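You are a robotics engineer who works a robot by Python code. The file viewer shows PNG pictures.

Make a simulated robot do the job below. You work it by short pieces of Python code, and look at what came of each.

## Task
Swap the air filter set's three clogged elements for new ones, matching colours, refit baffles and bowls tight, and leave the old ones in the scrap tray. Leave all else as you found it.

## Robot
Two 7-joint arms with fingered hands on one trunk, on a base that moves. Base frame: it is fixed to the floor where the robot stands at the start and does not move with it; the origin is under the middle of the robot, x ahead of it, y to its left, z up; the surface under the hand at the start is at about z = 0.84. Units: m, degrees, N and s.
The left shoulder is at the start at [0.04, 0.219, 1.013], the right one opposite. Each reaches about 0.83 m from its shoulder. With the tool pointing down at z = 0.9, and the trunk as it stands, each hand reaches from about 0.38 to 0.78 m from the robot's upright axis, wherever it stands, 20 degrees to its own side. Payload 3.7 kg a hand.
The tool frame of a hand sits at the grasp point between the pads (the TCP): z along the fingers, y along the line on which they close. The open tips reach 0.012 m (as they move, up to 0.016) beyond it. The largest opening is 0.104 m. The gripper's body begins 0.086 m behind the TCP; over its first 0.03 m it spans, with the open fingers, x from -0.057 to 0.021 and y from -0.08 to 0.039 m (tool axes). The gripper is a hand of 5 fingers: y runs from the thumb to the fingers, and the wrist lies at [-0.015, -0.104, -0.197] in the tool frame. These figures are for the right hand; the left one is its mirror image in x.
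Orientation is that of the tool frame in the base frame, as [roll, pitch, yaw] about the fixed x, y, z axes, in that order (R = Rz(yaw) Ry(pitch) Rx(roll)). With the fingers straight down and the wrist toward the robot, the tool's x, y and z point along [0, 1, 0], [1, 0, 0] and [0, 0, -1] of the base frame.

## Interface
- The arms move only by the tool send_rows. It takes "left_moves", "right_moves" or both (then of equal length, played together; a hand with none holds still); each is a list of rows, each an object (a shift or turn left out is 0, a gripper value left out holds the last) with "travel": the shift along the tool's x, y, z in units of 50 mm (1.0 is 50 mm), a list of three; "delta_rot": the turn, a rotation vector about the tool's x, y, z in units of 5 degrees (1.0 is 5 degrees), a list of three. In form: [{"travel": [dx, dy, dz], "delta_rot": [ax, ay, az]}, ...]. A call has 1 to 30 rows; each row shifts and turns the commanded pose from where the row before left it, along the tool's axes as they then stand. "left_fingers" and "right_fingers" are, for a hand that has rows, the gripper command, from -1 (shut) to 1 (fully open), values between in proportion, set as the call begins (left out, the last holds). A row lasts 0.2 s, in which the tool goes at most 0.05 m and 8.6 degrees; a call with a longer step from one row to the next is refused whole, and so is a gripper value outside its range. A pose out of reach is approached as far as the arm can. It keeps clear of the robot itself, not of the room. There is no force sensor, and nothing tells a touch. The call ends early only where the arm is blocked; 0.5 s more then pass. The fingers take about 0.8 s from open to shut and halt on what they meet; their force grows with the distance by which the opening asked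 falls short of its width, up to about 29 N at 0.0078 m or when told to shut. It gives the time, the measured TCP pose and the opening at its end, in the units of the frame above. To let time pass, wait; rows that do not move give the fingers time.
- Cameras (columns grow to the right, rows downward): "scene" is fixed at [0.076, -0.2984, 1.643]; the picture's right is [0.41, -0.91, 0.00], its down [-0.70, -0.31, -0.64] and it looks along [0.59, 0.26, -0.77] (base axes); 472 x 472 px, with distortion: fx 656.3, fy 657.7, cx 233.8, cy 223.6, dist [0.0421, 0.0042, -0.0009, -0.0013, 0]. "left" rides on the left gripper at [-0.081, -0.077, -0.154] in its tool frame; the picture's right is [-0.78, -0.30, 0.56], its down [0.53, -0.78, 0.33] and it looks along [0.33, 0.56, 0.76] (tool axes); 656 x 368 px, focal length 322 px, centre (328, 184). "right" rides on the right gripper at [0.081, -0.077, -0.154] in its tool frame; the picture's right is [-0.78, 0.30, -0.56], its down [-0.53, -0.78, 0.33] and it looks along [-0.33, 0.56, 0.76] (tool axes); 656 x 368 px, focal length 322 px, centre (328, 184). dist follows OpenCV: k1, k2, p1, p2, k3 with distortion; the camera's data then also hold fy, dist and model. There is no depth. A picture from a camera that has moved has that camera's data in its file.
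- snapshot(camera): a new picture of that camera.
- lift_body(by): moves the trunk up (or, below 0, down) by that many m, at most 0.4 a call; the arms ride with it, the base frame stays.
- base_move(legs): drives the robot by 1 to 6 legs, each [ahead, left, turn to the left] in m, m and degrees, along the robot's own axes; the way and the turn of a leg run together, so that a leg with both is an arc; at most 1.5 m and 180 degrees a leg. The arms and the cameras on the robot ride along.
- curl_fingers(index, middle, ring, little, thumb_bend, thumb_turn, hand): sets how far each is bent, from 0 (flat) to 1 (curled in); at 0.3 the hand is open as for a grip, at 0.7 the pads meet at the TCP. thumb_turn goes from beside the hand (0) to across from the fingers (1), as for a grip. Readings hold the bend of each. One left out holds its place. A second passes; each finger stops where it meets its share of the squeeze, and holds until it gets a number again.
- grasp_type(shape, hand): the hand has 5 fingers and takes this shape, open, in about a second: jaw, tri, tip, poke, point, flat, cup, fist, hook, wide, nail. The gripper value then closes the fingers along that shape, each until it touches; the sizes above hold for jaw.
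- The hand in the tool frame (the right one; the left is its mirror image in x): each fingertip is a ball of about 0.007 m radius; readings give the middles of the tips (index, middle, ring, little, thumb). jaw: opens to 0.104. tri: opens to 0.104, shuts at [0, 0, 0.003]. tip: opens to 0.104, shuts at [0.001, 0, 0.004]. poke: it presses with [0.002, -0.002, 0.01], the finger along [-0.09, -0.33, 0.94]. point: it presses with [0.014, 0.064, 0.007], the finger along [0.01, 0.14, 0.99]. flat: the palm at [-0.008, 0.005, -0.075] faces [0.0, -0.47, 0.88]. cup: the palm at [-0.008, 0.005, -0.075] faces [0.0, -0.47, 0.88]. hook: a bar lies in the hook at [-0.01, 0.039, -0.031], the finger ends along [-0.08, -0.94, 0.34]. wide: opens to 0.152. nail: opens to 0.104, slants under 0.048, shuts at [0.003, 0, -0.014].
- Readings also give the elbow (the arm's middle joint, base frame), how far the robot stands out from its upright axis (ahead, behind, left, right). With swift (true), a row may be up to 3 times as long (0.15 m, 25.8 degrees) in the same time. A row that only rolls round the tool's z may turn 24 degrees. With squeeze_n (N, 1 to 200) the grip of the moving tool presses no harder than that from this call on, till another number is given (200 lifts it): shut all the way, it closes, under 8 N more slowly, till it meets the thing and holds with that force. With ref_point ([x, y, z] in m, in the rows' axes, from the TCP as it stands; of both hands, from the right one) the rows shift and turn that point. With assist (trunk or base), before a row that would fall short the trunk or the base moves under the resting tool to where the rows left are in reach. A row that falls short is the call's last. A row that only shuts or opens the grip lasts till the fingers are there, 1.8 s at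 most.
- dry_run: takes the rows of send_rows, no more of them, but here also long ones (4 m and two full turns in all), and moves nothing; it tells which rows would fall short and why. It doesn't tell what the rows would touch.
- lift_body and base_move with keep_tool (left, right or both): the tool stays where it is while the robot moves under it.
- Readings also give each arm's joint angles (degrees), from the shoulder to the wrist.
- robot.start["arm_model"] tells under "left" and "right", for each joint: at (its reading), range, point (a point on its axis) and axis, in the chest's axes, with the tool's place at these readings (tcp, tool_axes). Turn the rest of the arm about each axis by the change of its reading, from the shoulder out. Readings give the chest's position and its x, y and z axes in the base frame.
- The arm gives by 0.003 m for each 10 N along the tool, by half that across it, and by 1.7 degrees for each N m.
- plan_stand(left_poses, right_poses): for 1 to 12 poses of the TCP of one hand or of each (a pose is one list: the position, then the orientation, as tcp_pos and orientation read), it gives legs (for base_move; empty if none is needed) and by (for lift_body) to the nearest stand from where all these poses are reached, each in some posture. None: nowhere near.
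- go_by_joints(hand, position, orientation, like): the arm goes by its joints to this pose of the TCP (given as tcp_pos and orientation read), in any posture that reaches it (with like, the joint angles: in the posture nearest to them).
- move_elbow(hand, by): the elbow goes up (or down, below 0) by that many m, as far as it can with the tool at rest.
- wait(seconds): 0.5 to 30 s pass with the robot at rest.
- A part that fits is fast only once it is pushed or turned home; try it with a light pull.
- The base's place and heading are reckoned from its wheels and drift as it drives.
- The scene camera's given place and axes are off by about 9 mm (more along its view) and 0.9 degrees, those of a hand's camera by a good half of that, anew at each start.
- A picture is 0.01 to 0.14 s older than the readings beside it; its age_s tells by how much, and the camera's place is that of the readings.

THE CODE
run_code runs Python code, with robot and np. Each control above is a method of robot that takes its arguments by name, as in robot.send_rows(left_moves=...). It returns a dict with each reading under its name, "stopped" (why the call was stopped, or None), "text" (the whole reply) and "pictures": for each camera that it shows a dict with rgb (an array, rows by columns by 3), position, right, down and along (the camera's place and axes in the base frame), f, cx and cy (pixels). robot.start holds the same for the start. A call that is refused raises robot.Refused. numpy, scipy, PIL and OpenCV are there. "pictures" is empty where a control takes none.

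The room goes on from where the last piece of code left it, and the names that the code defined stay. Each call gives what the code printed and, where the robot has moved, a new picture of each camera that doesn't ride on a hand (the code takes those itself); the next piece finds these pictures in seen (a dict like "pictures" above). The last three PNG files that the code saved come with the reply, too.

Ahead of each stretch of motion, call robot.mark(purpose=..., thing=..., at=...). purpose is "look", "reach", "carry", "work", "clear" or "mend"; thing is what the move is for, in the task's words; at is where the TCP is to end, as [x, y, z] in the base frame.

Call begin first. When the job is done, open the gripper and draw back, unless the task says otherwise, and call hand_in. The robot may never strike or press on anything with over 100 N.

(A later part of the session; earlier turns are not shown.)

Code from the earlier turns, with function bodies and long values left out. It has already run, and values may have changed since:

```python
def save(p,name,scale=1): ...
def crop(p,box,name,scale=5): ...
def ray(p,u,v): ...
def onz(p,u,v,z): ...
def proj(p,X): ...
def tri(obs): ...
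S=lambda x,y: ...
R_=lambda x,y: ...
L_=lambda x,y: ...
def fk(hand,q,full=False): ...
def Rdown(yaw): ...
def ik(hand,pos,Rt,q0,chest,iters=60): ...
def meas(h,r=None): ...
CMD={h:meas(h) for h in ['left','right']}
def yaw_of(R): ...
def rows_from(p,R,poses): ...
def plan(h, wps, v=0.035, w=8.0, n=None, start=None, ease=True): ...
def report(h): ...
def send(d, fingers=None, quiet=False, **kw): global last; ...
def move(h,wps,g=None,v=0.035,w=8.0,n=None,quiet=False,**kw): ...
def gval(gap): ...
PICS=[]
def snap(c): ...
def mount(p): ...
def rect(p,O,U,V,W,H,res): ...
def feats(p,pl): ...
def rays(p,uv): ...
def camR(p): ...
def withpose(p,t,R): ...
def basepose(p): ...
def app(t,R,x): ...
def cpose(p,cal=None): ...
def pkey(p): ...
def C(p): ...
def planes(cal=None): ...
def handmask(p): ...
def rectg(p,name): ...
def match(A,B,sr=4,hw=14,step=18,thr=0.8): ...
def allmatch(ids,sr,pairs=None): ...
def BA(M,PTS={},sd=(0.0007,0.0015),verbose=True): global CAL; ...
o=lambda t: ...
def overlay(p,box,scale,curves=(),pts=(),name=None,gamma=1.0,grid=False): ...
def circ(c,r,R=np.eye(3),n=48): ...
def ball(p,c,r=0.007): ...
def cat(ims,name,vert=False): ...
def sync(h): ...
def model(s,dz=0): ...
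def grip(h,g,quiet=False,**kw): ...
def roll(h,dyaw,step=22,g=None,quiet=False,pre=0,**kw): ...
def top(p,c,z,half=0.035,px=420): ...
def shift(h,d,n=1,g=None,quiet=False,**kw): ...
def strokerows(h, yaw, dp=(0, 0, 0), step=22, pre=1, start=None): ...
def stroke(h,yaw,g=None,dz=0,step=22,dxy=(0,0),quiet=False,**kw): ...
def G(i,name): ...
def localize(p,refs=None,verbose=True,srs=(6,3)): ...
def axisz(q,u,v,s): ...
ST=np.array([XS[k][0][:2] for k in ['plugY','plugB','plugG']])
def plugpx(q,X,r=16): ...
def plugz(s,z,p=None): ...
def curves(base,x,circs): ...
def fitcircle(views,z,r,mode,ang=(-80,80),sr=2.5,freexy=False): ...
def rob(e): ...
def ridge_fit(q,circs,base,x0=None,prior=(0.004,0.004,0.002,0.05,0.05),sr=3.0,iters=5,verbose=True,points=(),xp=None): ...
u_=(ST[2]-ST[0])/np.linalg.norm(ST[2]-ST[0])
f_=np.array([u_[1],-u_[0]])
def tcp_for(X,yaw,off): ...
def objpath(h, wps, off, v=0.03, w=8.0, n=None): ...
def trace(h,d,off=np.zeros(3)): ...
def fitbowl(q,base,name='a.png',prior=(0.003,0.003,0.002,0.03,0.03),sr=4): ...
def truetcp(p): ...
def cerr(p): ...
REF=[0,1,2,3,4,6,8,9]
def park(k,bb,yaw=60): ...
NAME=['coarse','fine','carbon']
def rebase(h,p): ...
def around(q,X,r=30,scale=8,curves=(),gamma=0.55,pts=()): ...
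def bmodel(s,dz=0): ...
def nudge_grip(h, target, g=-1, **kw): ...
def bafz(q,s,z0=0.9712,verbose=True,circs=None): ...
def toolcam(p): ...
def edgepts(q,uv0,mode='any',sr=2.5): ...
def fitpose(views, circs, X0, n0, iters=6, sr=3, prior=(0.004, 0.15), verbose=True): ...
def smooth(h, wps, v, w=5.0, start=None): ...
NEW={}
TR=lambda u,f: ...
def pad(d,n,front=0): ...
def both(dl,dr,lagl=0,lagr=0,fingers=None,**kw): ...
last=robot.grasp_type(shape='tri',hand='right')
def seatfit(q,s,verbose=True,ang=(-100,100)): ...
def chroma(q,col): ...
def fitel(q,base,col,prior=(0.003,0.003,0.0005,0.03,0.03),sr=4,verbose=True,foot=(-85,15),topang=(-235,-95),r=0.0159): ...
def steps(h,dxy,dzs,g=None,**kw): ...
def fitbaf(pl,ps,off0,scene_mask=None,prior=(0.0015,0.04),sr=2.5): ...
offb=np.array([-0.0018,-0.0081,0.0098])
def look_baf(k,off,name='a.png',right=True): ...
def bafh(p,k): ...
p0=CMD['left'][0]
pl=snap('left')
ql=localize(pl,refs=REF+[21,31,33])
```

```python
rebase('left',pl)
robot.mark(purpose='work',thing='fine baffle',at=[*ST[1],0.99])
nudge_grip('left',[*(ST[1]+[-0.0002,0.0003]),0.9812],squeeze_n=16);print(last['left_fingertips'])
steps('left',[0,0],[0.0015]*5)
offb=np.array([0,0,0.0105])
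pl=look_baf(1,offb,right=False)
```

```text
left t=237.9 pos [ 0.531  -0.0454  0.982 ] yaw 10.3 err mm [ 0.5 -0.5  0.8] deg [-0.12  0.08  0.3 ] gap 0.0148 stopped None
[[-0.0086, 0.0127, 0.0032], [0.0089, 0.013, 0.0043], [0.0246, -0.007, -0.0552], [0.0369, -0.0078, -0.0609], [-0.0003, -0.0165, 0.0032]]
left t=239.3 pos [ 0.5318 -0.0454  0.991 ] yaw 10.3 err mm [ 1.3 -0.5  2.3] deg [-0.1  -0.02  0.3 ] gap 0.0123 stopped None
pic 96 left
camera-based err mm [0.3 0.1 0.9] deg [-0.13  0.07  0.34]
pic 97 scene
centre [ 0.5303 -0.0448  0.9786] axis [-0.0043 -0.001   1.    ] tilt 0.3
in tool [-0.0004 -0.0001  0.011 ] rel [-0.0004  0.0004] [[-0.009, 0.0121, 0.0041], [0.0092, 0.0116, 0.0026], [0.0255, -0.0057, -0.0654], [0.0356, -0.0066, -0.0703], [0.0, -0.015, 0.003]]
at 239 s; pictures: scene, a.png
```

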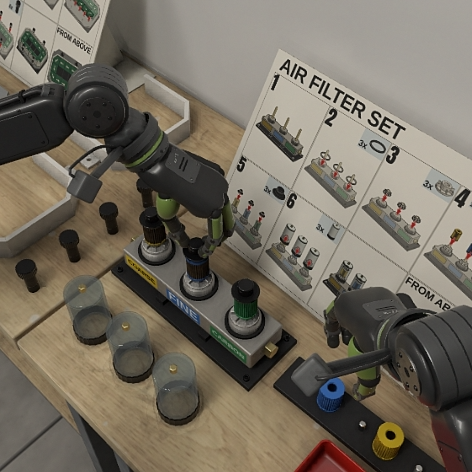

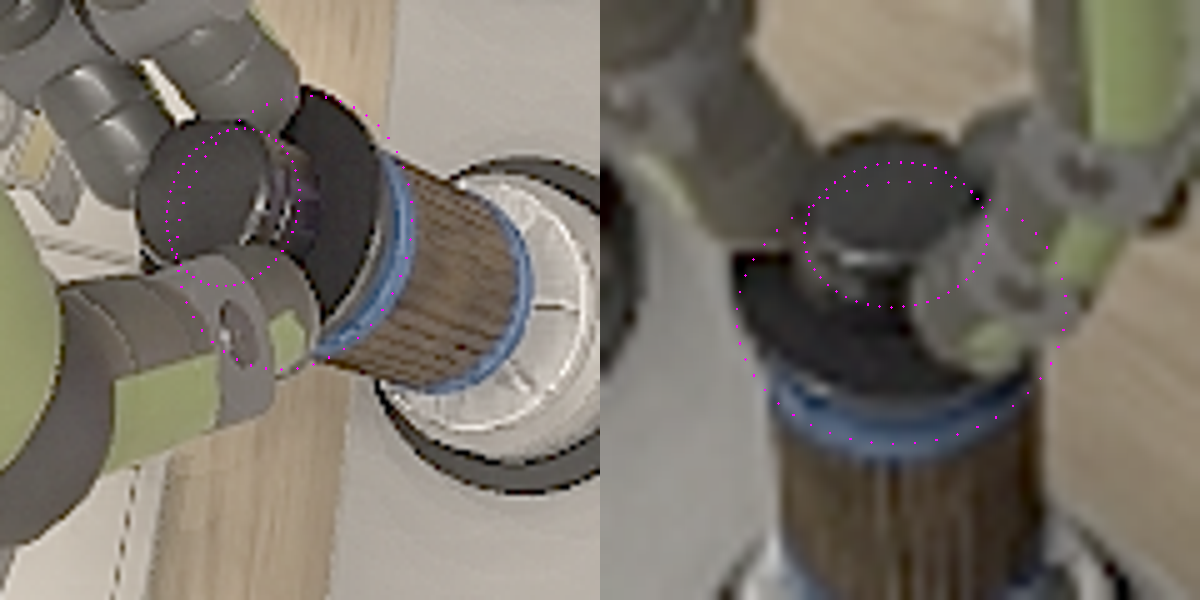

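```python
ST[1]+=[-0.0003,0.0004]
rebase('right',PICS[93])
def swap_in(k,wait):
    robot.mark(purpose='reach',thing='old '+COL[k]+' element',at=[*ST[k],0.959])
    p0=CMD['left'][0]
    dl=plan('left',[(p0+[0,0,0.016],10),(p0*0.6+wait*0.4+[0,0,0.018],10),(wait,10)],v=0.035)
    pr0=CMD['right'][0]
    dr=plan('right',[([*(pr0[:2]*0.55+ST[k]*0.45),1.018],128),([*(ST[k]+0.022*u_),1.014],130),([*ST[k],0.992],130),([*ST[k],0.959],130)],v=0.035)
    print(len(dl[0]),len(dr[0]))
    both(dl,dr,lagr=2,fingers={'right':gval(0.048)})
    pr=snap('right');qr=localize(pr,refs=REF+[21,31,33,42]);cerr(pr);seatfit(qr,ST[k])
    overlay(qr,(220,130,420,330),4.5,[circ([*ST[k],0.929],0.015),circ([*ST[k],0.969],0.015)],gamma=0.7,name='a.png');return pr
COL=['yellow','blue','green']
pr=swap_in(1,np.array([0.515,0.115,1.03]))
```

```text
6 9
left t=242.7 pos [0.5163 0.1135 1.0302] yaw 10.3 err mm [ 1.3 -1.5  0.2] deg [-0.12  0.08  0.3 ] gap 0.0125 stopped None
right t=242.7 pos [ 0.5302 -0.0423  0.9603] yaw 129.8 err mm [-0.2  2.5  1.3] deg [-0.06  0.08 -0.2 ] gap 0.0481 stopped None
pic 98 right
loc 98 {'board': 6, 'bench': 91} med 0.23 [1.1 0.  1.1] [ 0.01  0.1  -0.03]
camera-based err mm [1.6 2.  1.3] deg [-0.1  -0.02 -0.2 ]
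seat offset mm [ 0.1  0.1 -0. ]
at 243 s; pictures: scene, a.png
```

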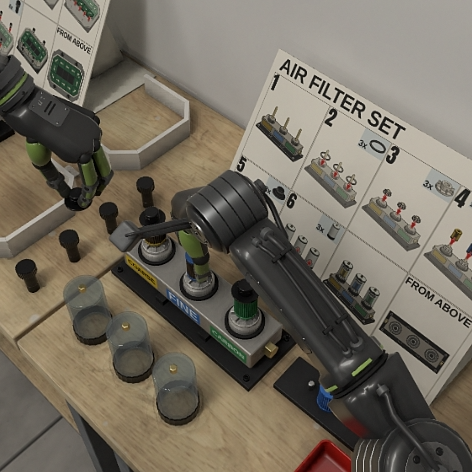

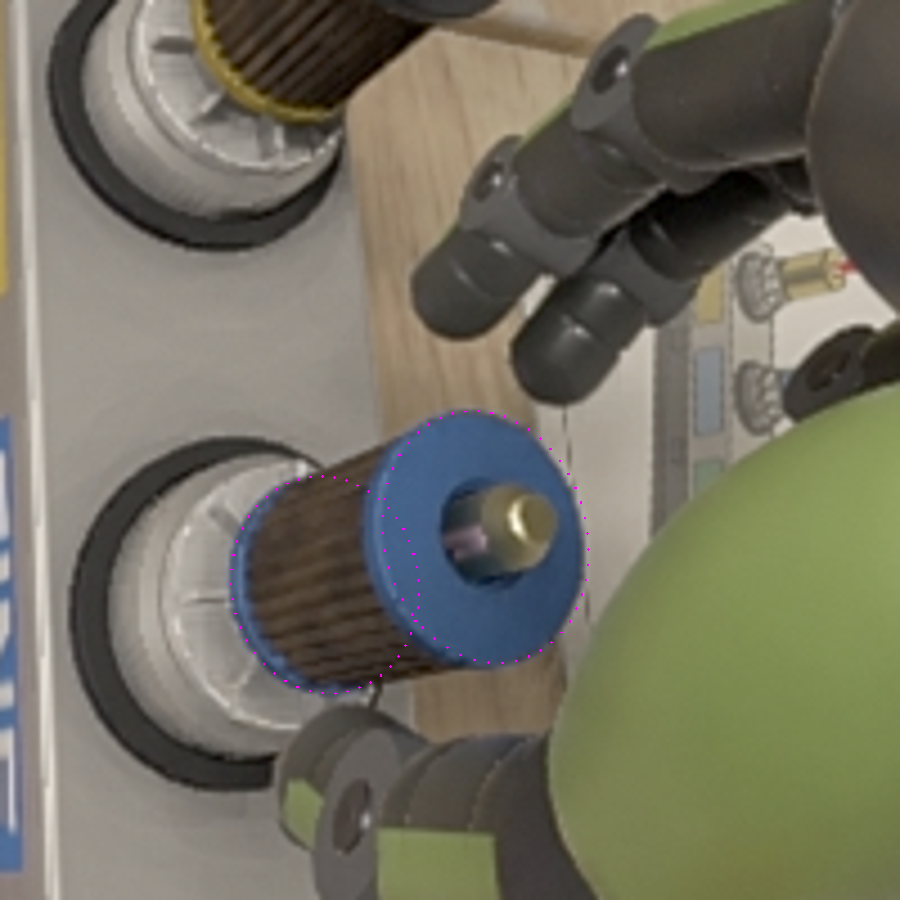

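```python
def old_out(k,pr,T,yaw):
    rebase('right',pr)
    nudge_grip('right',[*(ST[k]+[0.0003,0.0003]),0.959],squeeze_n=10);print(last['right_fingertips'])
    robot.mark(purpose='carry',thing='old '+COL[k]+' element',at=[*T,0.8755])
    p0=CMD['right'][0];s=ST[k]
    wp=[(p0+[0,0,0.025],130),(p0+[0,0,0.056],130),([*(s+0.025*u_+0.005*f_),1.03],131),([*TR(0.215,0.035),1.022],130+(yaw-130)*0.5),([*(T-0.04*u_),0.945],yaw-2),([*T,0.9],yaw),([*T,0.8755],yaw)]
    d=plan('right',wp,v=0.034);t=robot.dry_run(right_moves=d[0])['text'];assert t.startswith('every'),t
    send({'right':d})
    pr=snap('right');qr=localize(pr,refs=REF+[21,31,33,42]);cerr(pr);print(last['right_fingertips']);save(pr,'a.png',2);return pr
T1=TR(0.40,0.075)
pr=old_out(1,pr,T1,150)
```

```text
right t=244.2 pos [ 0.5293 -0.0451  0.9604] yaw 129.8 err mm [-1.4 -0.6  1.4] deg [-0.13  0.15 -0.2 ] gap 0.0238 stopped None
[[0.0092, 0.0176, 0.004], [-0.0093, 0.0188, 0.005], [-0.0245, -0.0069, -0.057], [-0.0361, -0.0081, -0.0637], [0.0007, -0.0196, 0.0027]]
right t=247.5 pos [ 0.3506 -0.3155  0.8767] yaw 150.0 err mm [-1.4 -1.7  1.2] deg [0. 0. 0.] gap 0.0219 stopped None
pic 99 right
loc 99 {'board': 798, 'bench': 266} med 0.09 [ 0.4 -0.5  0.1] [-0.02 -0.   -0.04]
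camera-based err mm [-1.  -1.3  1.5] deg [-0.04 -0.01  0.02]
[[0.0092, 0.0168, 0.004], [-0.0093, 0.0188, 0.005], [-0.0247, -0.005, -0.0656], [-0.037, -0.0051, -0.0706], [-0.0002, -0.0212, 0.0032]]
at 247 s; pictures: scene, a.png
```

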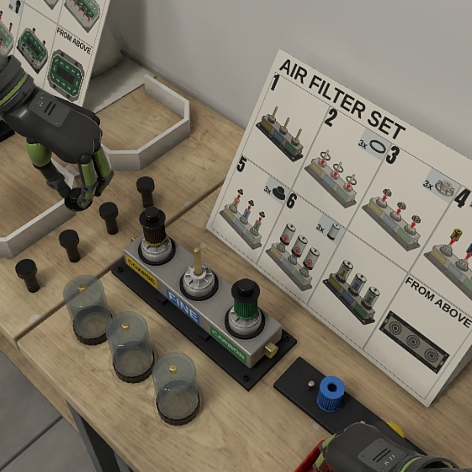

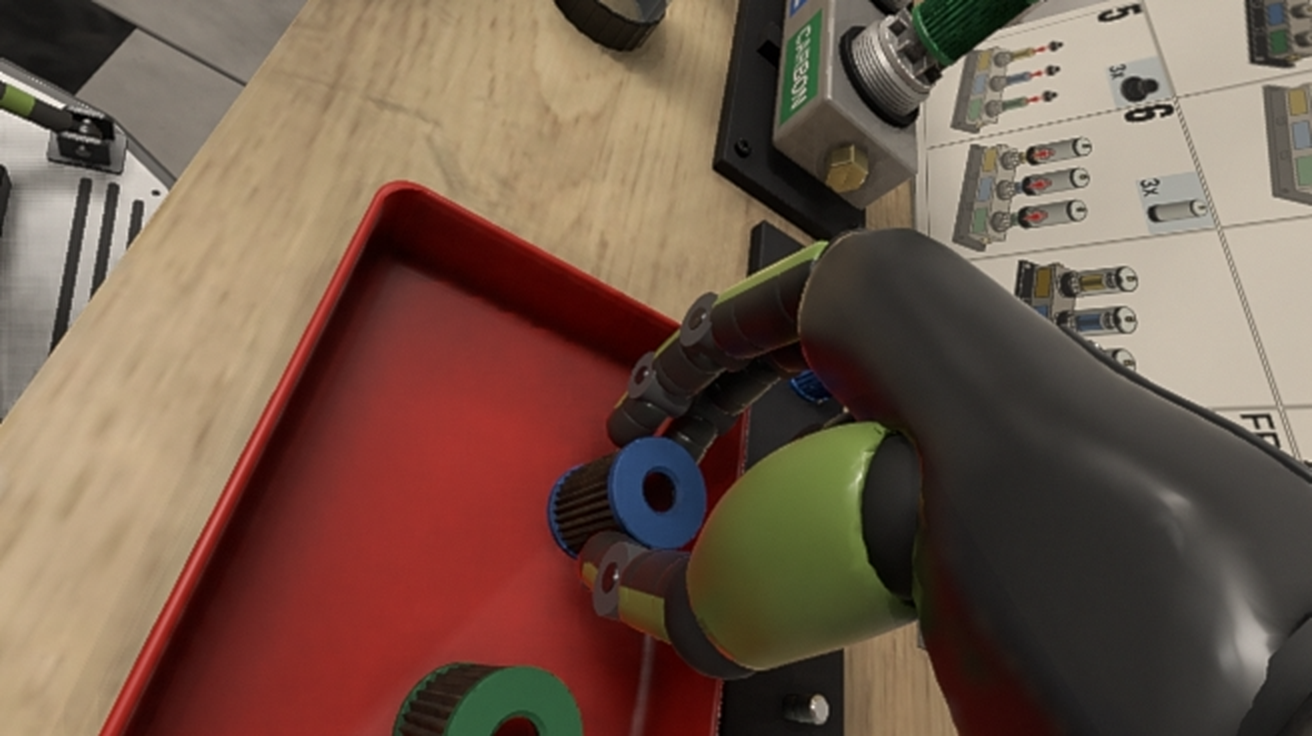

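```python
def to_new(k,pr):
    rebase('right',pr)
    robot.mark(purpose='clear',thing='old '+COL[k]+' element',at=list(CMD['right'][0]))
    grip('right',gval(0.046),quiet=True)
    G_=NEW[COL[k]][:2];p0=CMD['right'][0];y0=yaw_of(CMD['right'][1])
    robot.mark(purpose='reach',thing='new '+COL[k]+' element',at=[*G_,0.882])
    dn=(G_-p0[:2])/np.linalg.norm(G_-p0[:2])
    move('right',[([*(p0[:2]+0.001*dn),0.904],y0-1),([*((p0[:2]+G_)/2),0.923],(y0+130)/2),([*(G_-0.002*dn),0.911],131),([*G_,0.882],130)],v=0.025)
    pr=snap('right');qr=localize(pr,refs=REF+[21,31,33,42]);cerr(pr)
    Xg,x,cv=fitel(qr,[*G_,0.852],COL[k],prior=(0.003,0.003,0.0005,0.005,0.005),foot=(-85,85),topang=(95,265));print(Xg)
    overlay(qr,(220,130,420,330),4.5,cv,gamma=0.7,name='a.png');return pr,Xg
pr,Xg=to_new(1,pr)
```

```text
right t=251.1 pos [ 0.4605 -0.2595  0.8797] yaw 129.9 err mm [-1.   0.4 -2.3] deg [ 0.15  0.13 -0.1 ] gap 0.0457 stopped None
pic 100 right
loc 100 {'board': 447, 'bench': 232} med 0.11 [-0.1  0.7  1.1] [ 0.09  0.02 -0.13]
camera-based err mm [-0.3  0.1 -3.3] deg [0.13 0.06 0.04]
fit mm [ 0.1 -0.6 -0.4] tilt [-0.06 -0.11] med px [0.18, 0.22]
[ 0.4616 -0.2604  0.8516]
at 251 s; pictures: scene, a.png
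```

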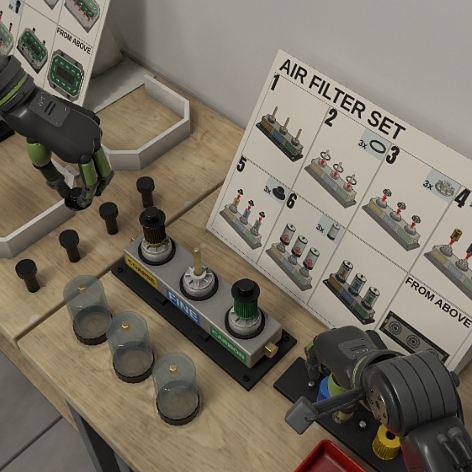

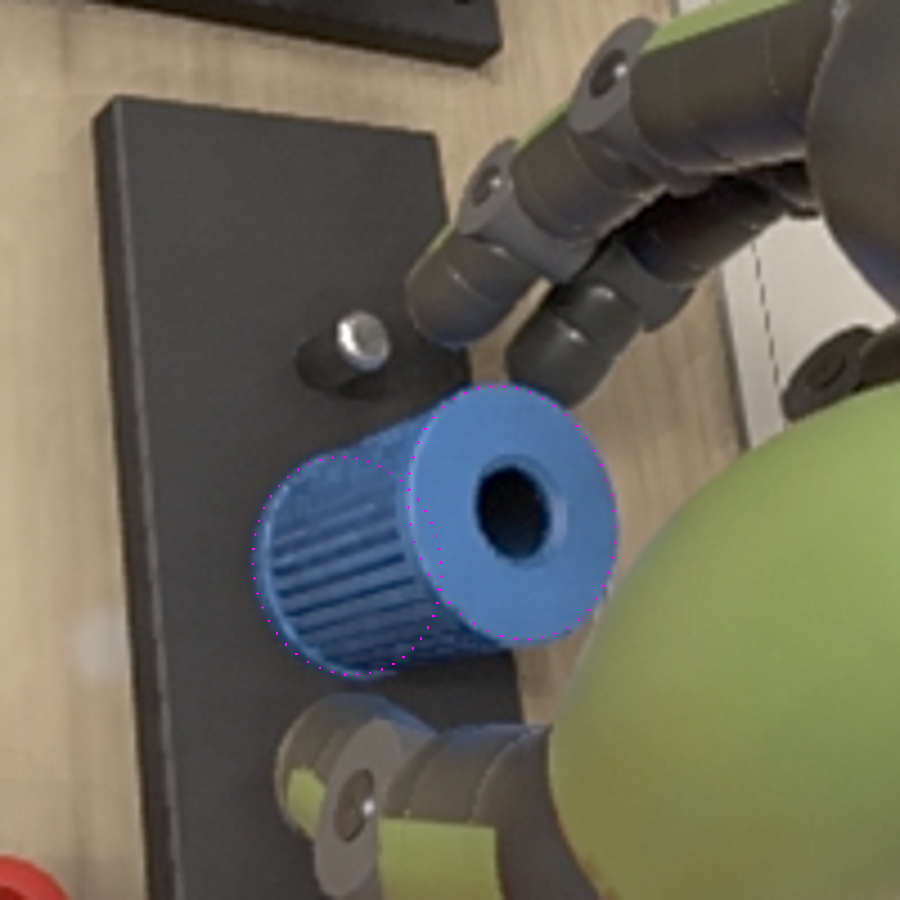

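```python
def new_to(k,pr,Xg):
    rebase('right',pr)
    nudge_grip('right',[*(Xg[:2]+[0.0004,0.0004]),0.882],squeeze_n=10);print(last['right_fingertips'])
    pb=snap('right');qb_=localize(pb,refs=REF+[21,31,33,42],verbose=False);cerr(pb)
    X0,x0,_=fitel(qb_,Xg*[1,1,0]+[0,0,0.8518],COL[k]);dz=truetcp(pb)[0][2]-0.8518
    p0=CMD['right'][0];ug=(Xg[:2]-ST[0])@u_
    robot.mark(purpose='carry',thing='new '+COL[k]+' element',at=[*ST[k],0.959])
    wp=[(p0+[0,0,0.012],130),(p0+[0,0,0.045],130),([*TR(0.245+0.3*(ug-0.312),0.0),1.012],130),([*TR(0.17,0.0),1.032],130)]
    if k==0: wp.append(([*TR(0.075,0.0),1.032],130))
    wp+=[([*(ST[k]+0.02*u_),1.026],130),([*ST[k],1.017],130)]
    move('right',wp,v=0.034)
    pr=snap('right');qr=localize(pr,refs=REF+[21,31,33,42]);cerr(pr);ps=snap('scene');print(last['right_fingertips'])
    so=seatfit(qr,ST[k]);zb=truetcp(pr)[0][2]-dz
    X,x,cv=fitel(qr,[*ST[k],zb],COL[k]);tl=x[3:]-x0[3:]
    mid=x[:2]+0.02*np.array([x[4],-x[3]]);foot=mid-0.02*np.array([tl[1],-tl[0]])
    print('tilt',np.degrees(tl).round(1),'foot off mm',((foot-so)*1000).round(1),'zb',zb)
    ridge_fit(chroma(C(ps),COL[k]),[(0.0005,0.0155,'down',(-90,70))],[*ST[k],zb],prior=(0.003,0.003,0.0003,1e-4,1e-4),sr=2)
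    cat([overlay(qr,(220,130,420,330),4.5,cv+[circ([*ST[k],0.9003],0.027)],gamma=0.7),around(C(ps),[*ST[k],0.98],45,10,cv,gamma=0.8)],'a.png')
    return foot-so,zb
fo,zb=new_to(1,pr,Xg)
```

```text
right t=252.6 pos [ 0.4614 -0.2606  0.8839] yaw 130.0 err mm [-0.6 -0.6  1.9] deg [ 0.14 -0.01 -0.  ] gap 0.0198 stopped None
[[0.0096, 0.0173, 0.0042], [-0.0085, 0.0194, 0.0045], [-0.0253, -0.0072, -0.0584], [-0.0363, -0.0083, -0.0636], [-0.0002, -0.0203, 0.0033]]
pic 101 right
camera-based err mm [-0.1  0.2  1. ] deg [ 0.12 -0.01  0.11]
fit mm [ 0.  -0.5  0.1] tilt [-1.48  0.55] med px [0.19, 0.19]
right t=255.2 pos [ 0.5302 -0.0427  1.0166] yaw 130.0 err mm [-0.2  2.1 -0.4] deg [ 0.08  0.06 -0.  ] gap 0.0218 stopped None
pic 102 right
loc 102 {'bench': 116} med 0.18 [ 0.7 -0.   0.4] [ 0.11  0.08 -0.06]
camera-based err mm [ 0.9  2.1 -0.1] deg [ 0.09 -0.06  0.08]
pic 103 scene
[[0.0085, 0.0164, 0.0031], [-0.0092, 0.0186, 0.0037], [-0.0248, -0.0041, -0.0665], [-0.0374, -0.0064, -0.0698], [-0.0002, -0.0203, 0.0033]]
seat offset mm [ 0.2  0.  -0. ]
fit mm [1.3 0.8 0. ] tilt [-0.86  1.07] med px [0.22, 0.24]
tilt [0.6 0.5] foot off mm [1.3 1.3] zb 0.9857582746513518
fit mm [1.8 2.7 0. ] tilt [-0. -0.] med px [0.2]
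at 255 s; pictures: scene, a.png
```

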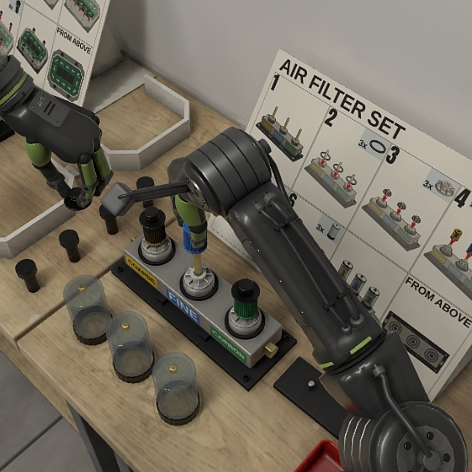

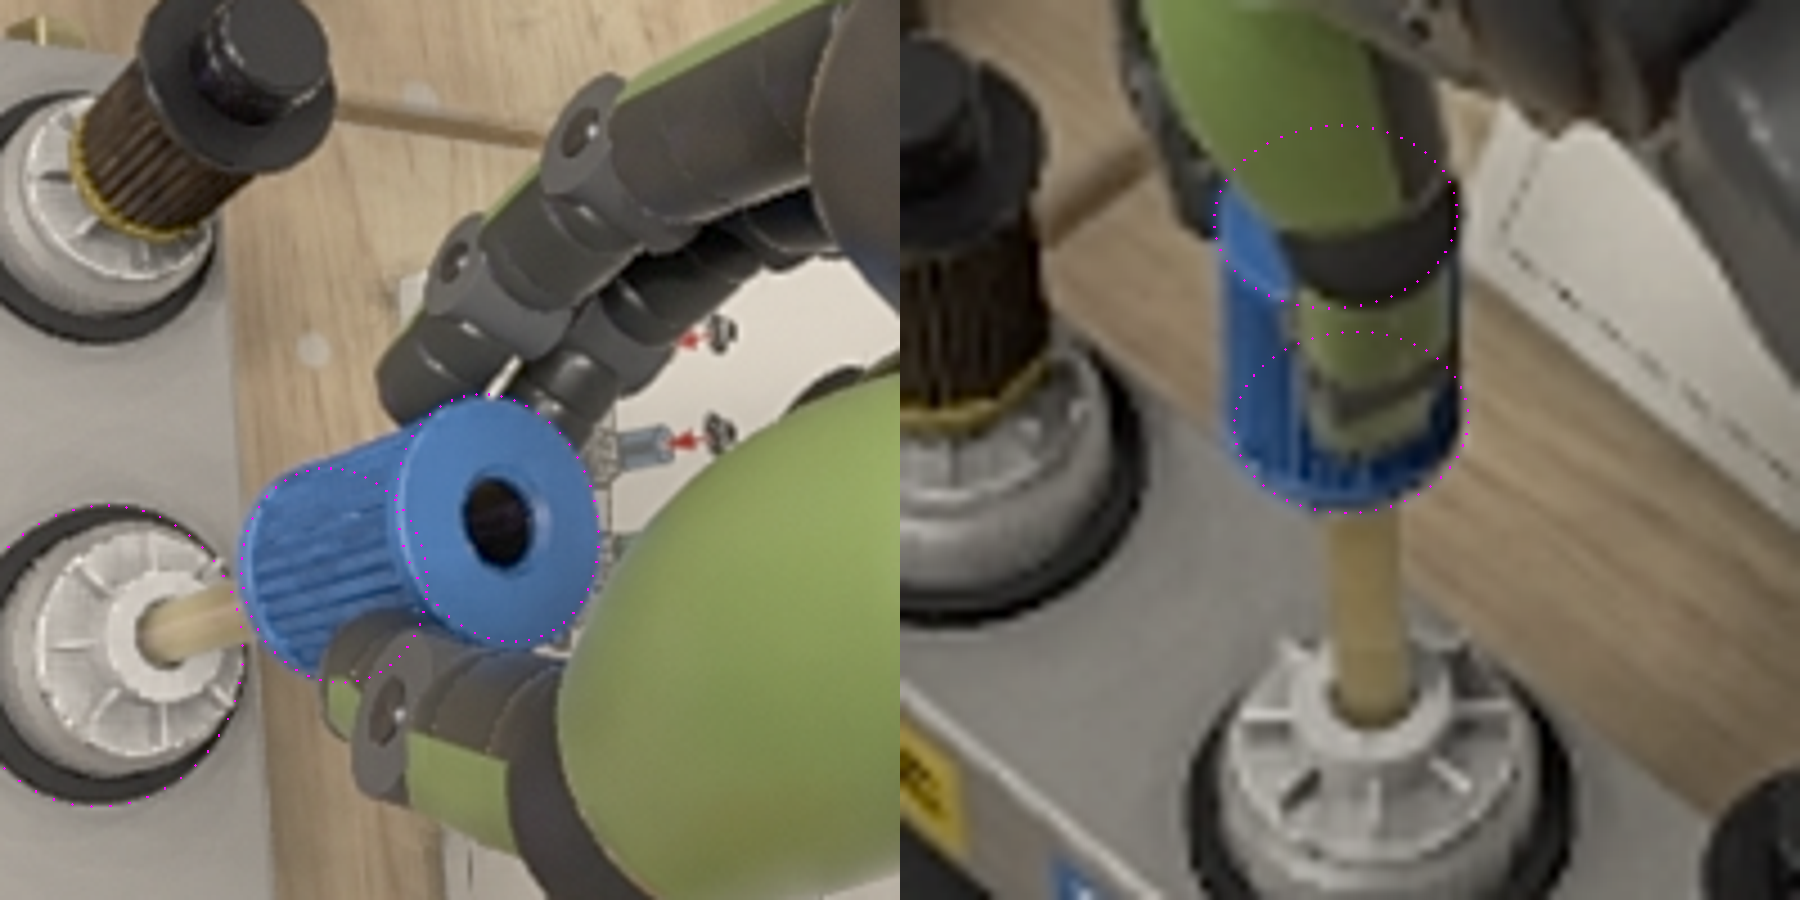

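```python
def seat_el(k,dxy,zb):
    tot=zb-0.9275
    steps('right',dxy,[-0.003,-0.004,-0.003,-0.003,-0.004,-0.008,-0.01,-(tot-0.047),-0.007,-0.003,-0.002])
    pr=snap('right');qr=localize(pr,refs=REF+[21,31,33,42]);cerr(pr);ps=snap('scene');print(last['right_fingertips'])
    Xg,x,cv=fitel(qr,[*ST[k],0.929],COL[k],prior=(0.0005,0.0005,0.003,0.01,0.01));print(Xg)
    cat([overlay(qr,(220,130,420,330),4.5,cv,gamma=0.7),around(C(ps),[*ST[k],0.95],45,10,cv,gamma=0.8)],'a.png');return pr
pr=seat_el(1,[-0.0014,-0.0017],zb)
```

```text
right t=257.8 pos [ 0.5286 -0.0442  0.9598] yaw 130.0 err mm [-0.4  2.3  1.1] deg [ 0.14 -0.01 -0.  ] gap 0.0217 stopped None
pic 104 right
loc 104 {'board': 6, 'bench': 90} med 0.23 [1.4 0.4 0.8] [ 0.13  0.03 -0.13]
camera-based err mm [1.3 1.8 1.3] deg [ 0.14 -0.1   0.16]
pic 105 scene
[[0.0094, 0.017, 0.0041], [-0.0082, 0.0183, 0.0042], [-0.0248, -0.0041, -0.0665], [-0.0374, -0.0064, -0.0698], [-0.0002, -0.0203, 0.0033]]
fit mm [ 0.8 -0.9 -0.1] tilt [-0.72 -0.29] med px [0.21, 0.37]
[ 0.5312 -0.0457  0.9289]
at 258 s; pictures: scene, a.png
```

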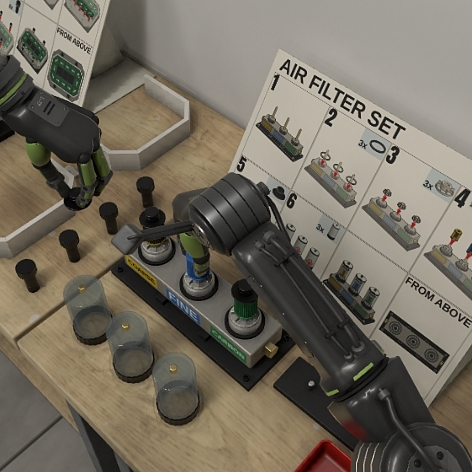

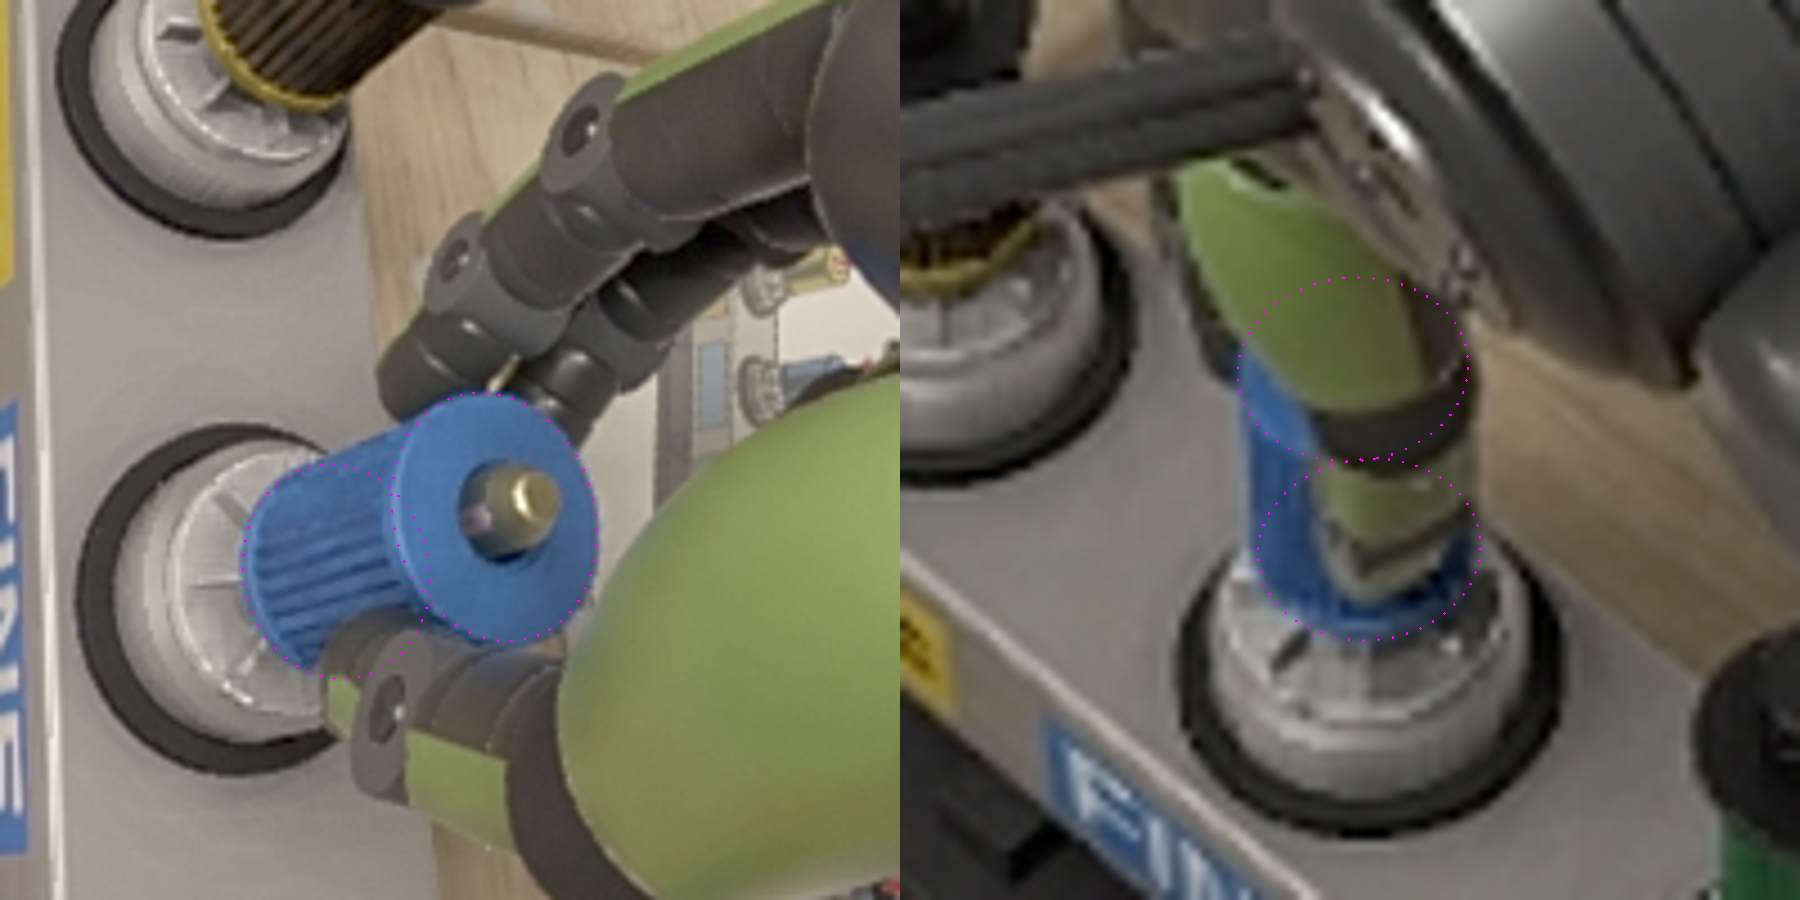

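```python
def baf_back(k,offb,rwps):
    robot.mark(purpose='clear',thing='new '+COL[k]+' element',at=list(rwps[-1][0]))
    grip('right',gval(0.048),quiet=True)
    pl=snap('left');localize(pl,refs=REF+[21,31,33],verbose=False);cerr(pl)
    (Xb,Rb),(t,R)=fitbaf(pl,None,offb);off=R.T@(Xb-t);print('in tool',off);rebase('left',pl)
    robot.mark(purpose='carry',thing=NAME[k]+' baffle',at=list(tcp_for([*ST[k],0.9712],10,off)))
    p0=CMD['right'][0]
    dr=plan('right',[(p0+[0,0,0.038],130)]+rwps,v=0.035)
    w=CMD['left'][0]
    dl=objpath('left',[([*(ST[k]*0.6+w[:2]*0.4),1.016],10),([*(ST[k]+[-0.001,0.004]),1.0],10),([*ST[k],0.9845],10)],off,v=0.03)
    print(len(dl[0]),len(dr[0]))
    both(dl,dr,lagl=4)
    pl=snap('left');ql=localize(pl,refs=REF+[21,31,33]);cerr(pl);ps=snap('scene');pr=snap('right');qr=localize(pr,refs=REF+[21,31,33]);cerr(pr)
    (Xb,Rb),(t,R)=fitbaf(pl,None,off);so=seatfit(ql,ST[k]);print('in tool',R.T@(Xb-t),'rel',Xb[:2]-ST[k],last['left_fingertips'])
    cv=[circ(Xb,0.0178,Rb),circ(Xb+0.0135*Rb[:,2],0.0098,Rb),circ([*ST[k],0.969],0.015)]
    cat([overlay(ql,(280,180,400,300),5,cv,gamma=0.5),around(C(ps),Xb,25,12,cv),around(qr,Xb,33,9,cv)],'a.png')
    return Xb,so,off,pr
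Xb,so,offb,prw=baf_back(1,np.array([-0.0004,-0.0001,0.011]),[([0.512,-0.095,1.02],128),([0.468,-0.195,1.015],125)])
```

```text
pic 106 left
camera-based err mm [ 0.3 -0.8 -0.3] deg [-0.16  0.07  0.36]
centre [0.5149 0.1149 1.0195] axis [-0.0165  0.0021  0.9999] tilt 1.0
in tool [-0.0003 -0.0007  0.0102]
6 6
left t=262.4 pos [ 0.5311 -0.0433  0.9958] yaw 10.3 err mm [0.3 2.2 1.1] deg [-0.1  -0.02  0.3 ] gap 0.0112 stopped None
right t=262.4 pos [ 0.4677 -0.1945  1.0196] yaw 125.0 err mm [-0.3  0.5  4.6] deg [ 0.28 -0.05 -0.  ] gap 0.0484 stopped None
pic 107 left
loc 107 {'board': 355, 'bench': 265} med 0.07 [-0.1  0.3  0.1] [ 0.01  0.04 -0.08]
camera-based err mm [0.3 2.4 0.9] deg [-0.12  0.06  0.34]
pic 108 scene
pic 109 right
loc 109 {'board': 387, 'bench': 227} med 0.13 [-0.3 -0.4  1.6] [-0.05  0.05 -0.13]
camera-based err mm [0.8 0.8 3.4] deg [ 0.14 -0.07  0.05]
centre [ 0.5305 -0.0424  0.9857] axis [-0.0082  0.0036  1.    ] tilt 0.5
seat offset mm [0. 0. 0.]
in tool [-0.0004 -0.0008  0.0099] rel [0.0001 0.0024] [[-0.0083, 0.0105, 0.0039], [0.0087, 0.0124, 0.0042], [0.0251, -0.0036, -0.066], [0.0371, -0.0046, -0.0697], [-0.0018, -0.0137, 0.003]]
at 262 s; pictures: scene, a.png
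```

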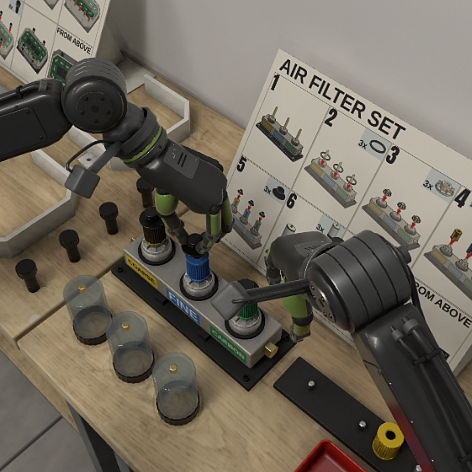

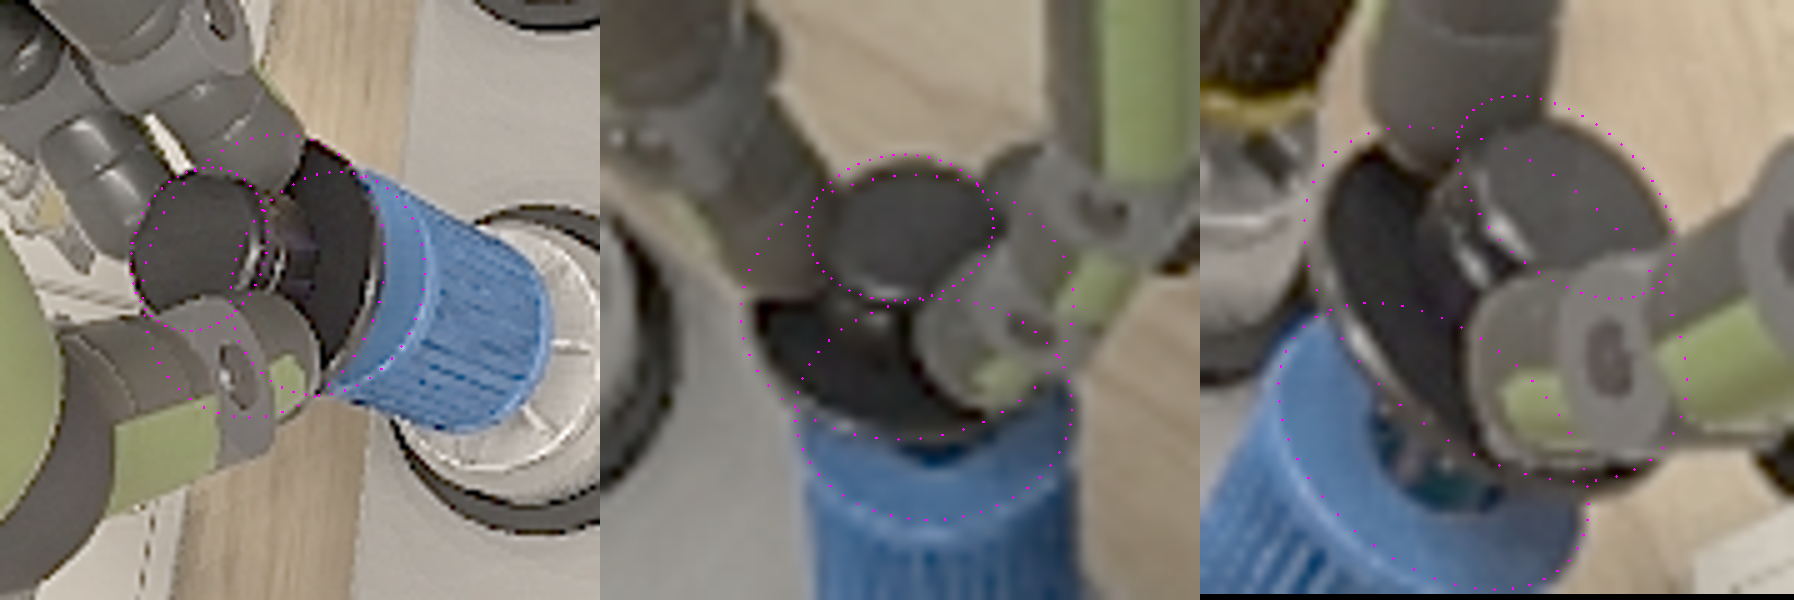

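```python
def press_baf(k,dxy,zb,off):
    robot.mark(purpose='work',thing=NAME[k]+' baffle',at=list(tcp_for([*ST[k],0.9712],10,off)))
    t0=truetcp([p for p in PICS if p['cam']=='left'][-1])[0]
    steps('left',dxy,[-0.002,-0.003,-0.003,-0.003,-(zb-0.9712-0.011)])
    pl=snap('left');localize(pl,refs=REF+[21,31,33],verbose=False);cerr(pl);h=bafh(pl,k);print('height',h)
    if h[2]>2.5: look_baf(k,off);return None
    steps('left',[0,0],[-0.003,-0.002,-0.002])
    pl=snap('left');localize(pl,refs=REF+[21,31,33],verbose=False);e1=cerr(pl);print('pressed',bafh(pl,k))
    steps('left',[0,0],[0.004,0.003,0.002])
    pl=look_baf(k,off);print('pulled',bafh(pl,k));return pl
pl=press_baf(1,[-0.0002,-0.0019],0.9852,offb)
```

```text
left t=263.7 pos [ 0.5297 -0.0458  0.9819] yaw 10.3 err mm [-0.9  1.6  1.2] deg [-0.1  -0.02  0.3 ] gap 0.0112 stopped None
pic 110 left
camera-based err mm [-0.2  2.4  1.6] deg [-0.16  0.05  0.34]
height [-0.19 -0.03  0.76]
left t=264.4 pos [ 0.5292 -0.0442  0.9798] yaw 10.4 err mm [-1.4  3.2  6.1] deg [-0.38 -0.17  0.4 ] gap 0.0112 stopped None
pic 111 left
camera-based err mm [-0.7  2.2  6.4] deg [-0.32 -0.12  0.37]
pressed [-0.18 -0.06 -0.48]
left t=265.3 pos [ 0.5299 -0.0458  0.9828] yaw 10.3 err mm [-0.7  1.6  0.1] deg [-0.04  0.2   0.3 ] gap 0.0111 stopped None
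pic 112 left
camera-based err mm [-0.3  2.1 -1. ] deg [-0.01  0.18  0.29]
pic 113 scene
centre [ 0.5298 -0.0442  0.972 ] axis [-0.0129  0.0019  0.9999] tilt 0.7
in tool [-0.0003 -0.0012  0.0098] rel [-0.0006  0.0007] [[-0.0099, 0.0098, 0.0047], [0.0098, 0.0111, 0.003], [0.0251, -0.0036, -0.066], [0.0371, -0.0046, -0.0697], [-0.0005, -0.0155, 0.0031]]
pic 114 right
pulled [-0.16  0.22  0.03]
at 265 s; pictures: scene, a.png
```

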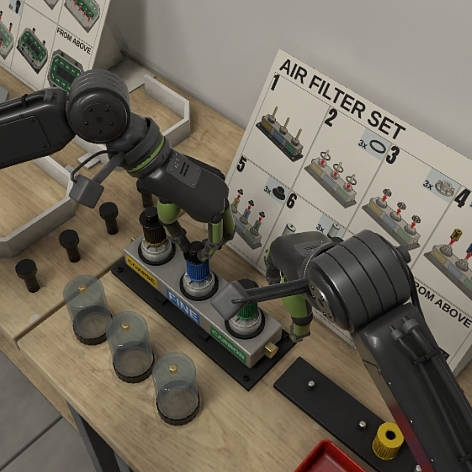

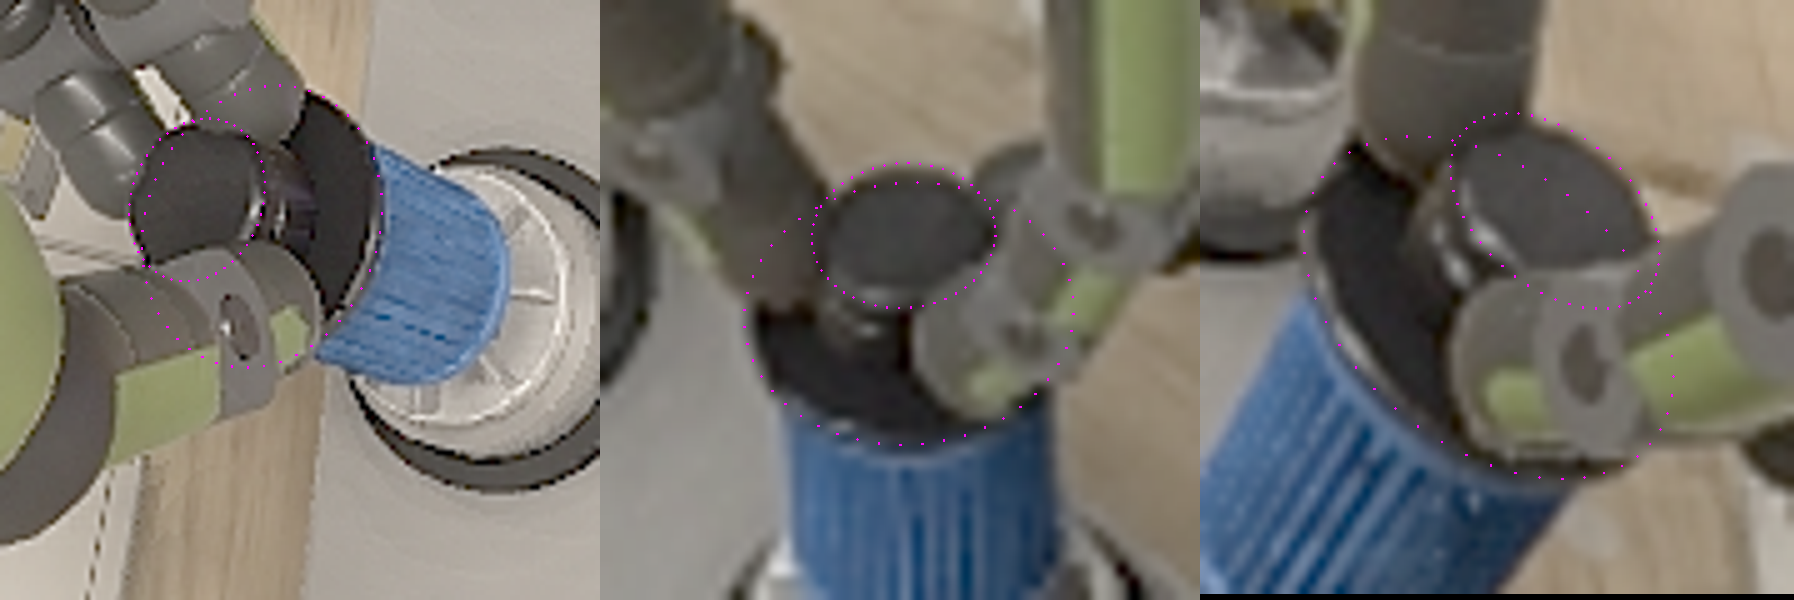

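```python
def hubtop(p,k):
    x=ridge_fit(C(p),[(0.0135,0.0098,'up',(140,215))],[*ST[k],0.9712],prior=(1e-5,1e-5,0.005,1e-5,1e-5),sr=2.5,verbose=False);return round(x[2]*1000,2)
for i in [44,74,82,85,88,92,113]: print(i,[hubtop(PICS[i],k) for k in range(3)])
for i in [95,110,111,112]: print(i,hubtop(PICS[i],1),bafh(PICS[i],1))
for i in [45,46,84,87,90,91,94]: print(i,hubtop(PICS[i],2),bafh(PICS[i],2))
cat([around(C(i),[*ST[1],0.972],22,16) for i in (92,113)],'a.png');
```

```text
44 [np.float64(-1.7), np.float64(-0.88), np.float64(-1.02)]
74 [np.float64(-1.66), np.float64(-0.08), np.float64(-1.05)]
82 [np.float64(-1.72), np.float64(-0.94), np.float64(-3.05)]
85 [np.float64(-1.55), np.float64(-0.94), np.float64(-0.34)]
88 [np.float64(-1.76), np.float64(-0.91), np.float64(-1.27)]
92 [np.float64(-1.42), np.float64(-0.93), np.float64(-1.27)]
113 [np.float64(-1.72), np.float64(-1.01), np.float64(-1.31)]
95 0.0 [-0.13  0.06  0.14]
110 0.63 [-0.19 -0.03  0.76]
111 -0.52 [-0.18 -0.06 -0.48]
112 -0.08 [-0.16  0.22  0.03]
45 -0.23 [-0.07 -0.01 -0.18]
46 -0.04 [ 0.25  0.02 -0.19]
84 0.95 [-0.24 -0.47  0.97]
87 0.19 [-0.01  0.07  0.19]
90 -0.32 [-0.18 -0.19 -0.28]
91 -0.28 [-0.05  0.01 -0.23]
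94 -0.37 [-0.09 -0.08 -0.33]
at 265 s; pictures: a.png
```

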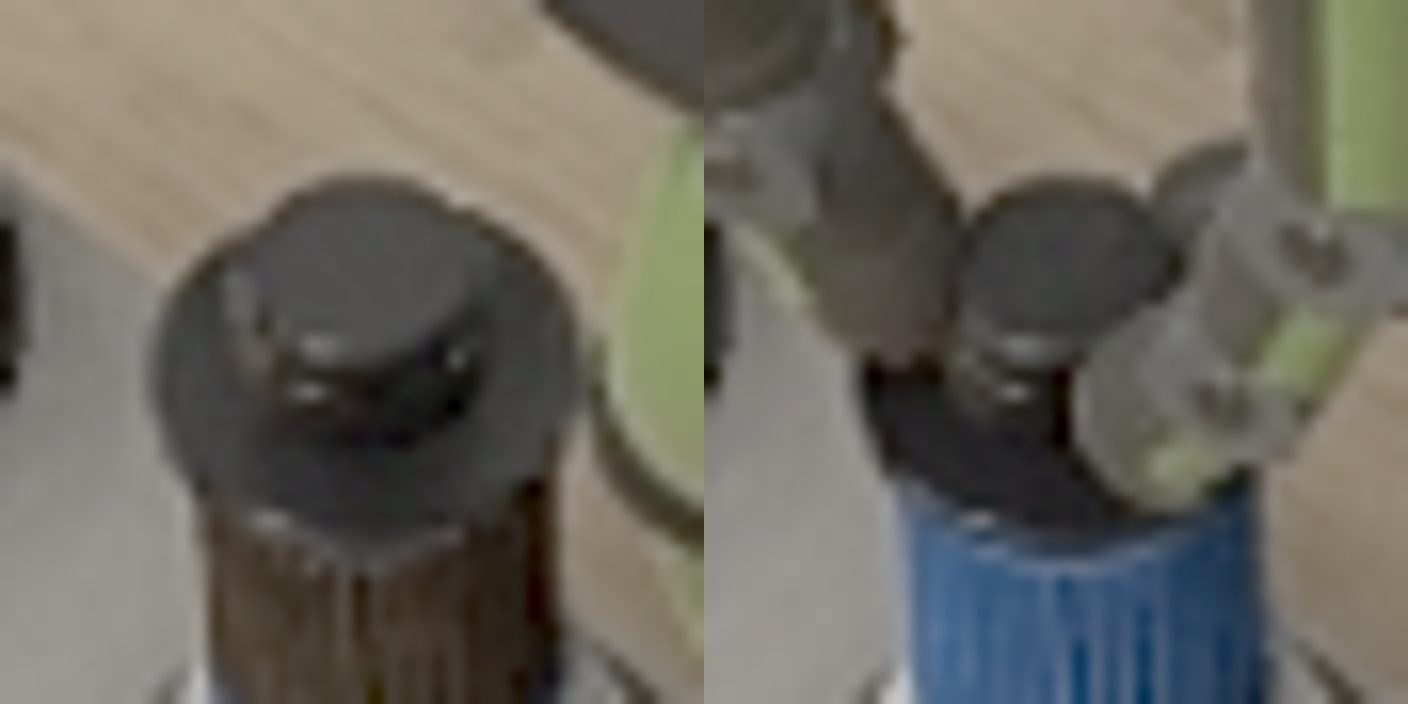

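```python
robot.mark(purpose='clear',thing='fine baffle',at=list(CMD['left'][0]+[0,0,0.02]))
grip('left',gval(0.042),quiet=True)
pl=snap('left');localize(pl,refs=REF+[21,31,33],verbose=False);cerr(pl);print('seated',bafh(pl,1));rebase('left',pl)
robot.mark(purpose='reach',thing='coarse baffle',at=[*ST[0],0.9815])
p0=CMD['left'][0]
move('left',[(p0+[0.001,0.003,0.017],10),([*((ST[1]+ST[0])/2),1.008],10),([*(ST[0]-[0.001,0.003]),0.999],10),([*ST[0],0.9815],10)],v=0.02)
pl=snap('left');ql=localize(pl,refs=REF+[21,31,33]);e=cerr(pl);print(bafh(pl,0),hubtop(pl,0));so=seatfit(ql,ST[0])
ST[0]+=0.7*so
rebase('left',pl)
robot.mark(purpose='work',thing='coarse baffle',at=[*ST[0],0.99])
nudge_grip('left',[*ST[0],0.9812],squeeze_n=16);print(last['left_fingertips'])
steps('left',[0,0],[0.0015]*5)
pl=look_baf(0,np.array([0,0,0.0105]),right=False)
```

```text
pic 115 left
camera-based err mm [-0.6  1.9  1.1] deg [-0.13  0.1   0.32]
seated [-0.05 -0.02 -0.04]
left t=268.5 pos [0.5605 0.0378 0.9818] yaw 10.3 err mm [0.2 2.  0.3] deg [-0.13  0.18  0.3 ] gap 0.0421 stopped None
pic 116 left
loc 116 {'board': 615, 'bench': 85} med 0.06 [0.4 0.5 0.1] [-0.02 -0.05  0.01]
camera-based err mm [ 0.3  2.5 -0.1] deg [-0.13  0.13  0.32]
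[-0.27 -0.03 -0.38] -0.58
seat offset mm [-0.4  0.2  0. ]
left t=270.0 pos [0.5603 0.0341 0.9821] yaw 10.3 err mm [ 0.2 -1.8  0.9] deg [-0.13  0.18  0.3 ] gap 0.0148 stopped None
[[-0.0091, 0.0129, 0.0042], [0.0094, 0.0128, 0.0035], [0.0248, -0.0077, -0.0552], [0.0355, -0.0082, -0.0622], [-0.0003, -0.0177, 0.003]]
left t=271.5 pos [0.5604 0.0352 0.9892] yaw 10.4 err mm [ 0.3 -0.7  0.5] deg [-0.1  -0.02  0.4 ] gap 0.0104 stopped None
pic 117 left
camera-based err mm [ 0.2 -0.8 -0.1] deg [-0.16  0.07  0.4 ]
pic 118 scene
centre [0.5605 0.0352 0.9789] axis [-0.007   0.0028  1.    ] tilt 0.4
in tool [ 0.0003 -0.0001  0.0097] rel [ 0.0005 -0.0007] [[-0.0092, 0.0118, 0.0041], [0.009, 0.0131, 0.0039], [0.0247, -0.0062, -0.0656], [0.0361, -0.0065, -0.0699], [-0.0008, -0.0127, 0.0026]]
at 271 s; pictures: scene, a.png
```

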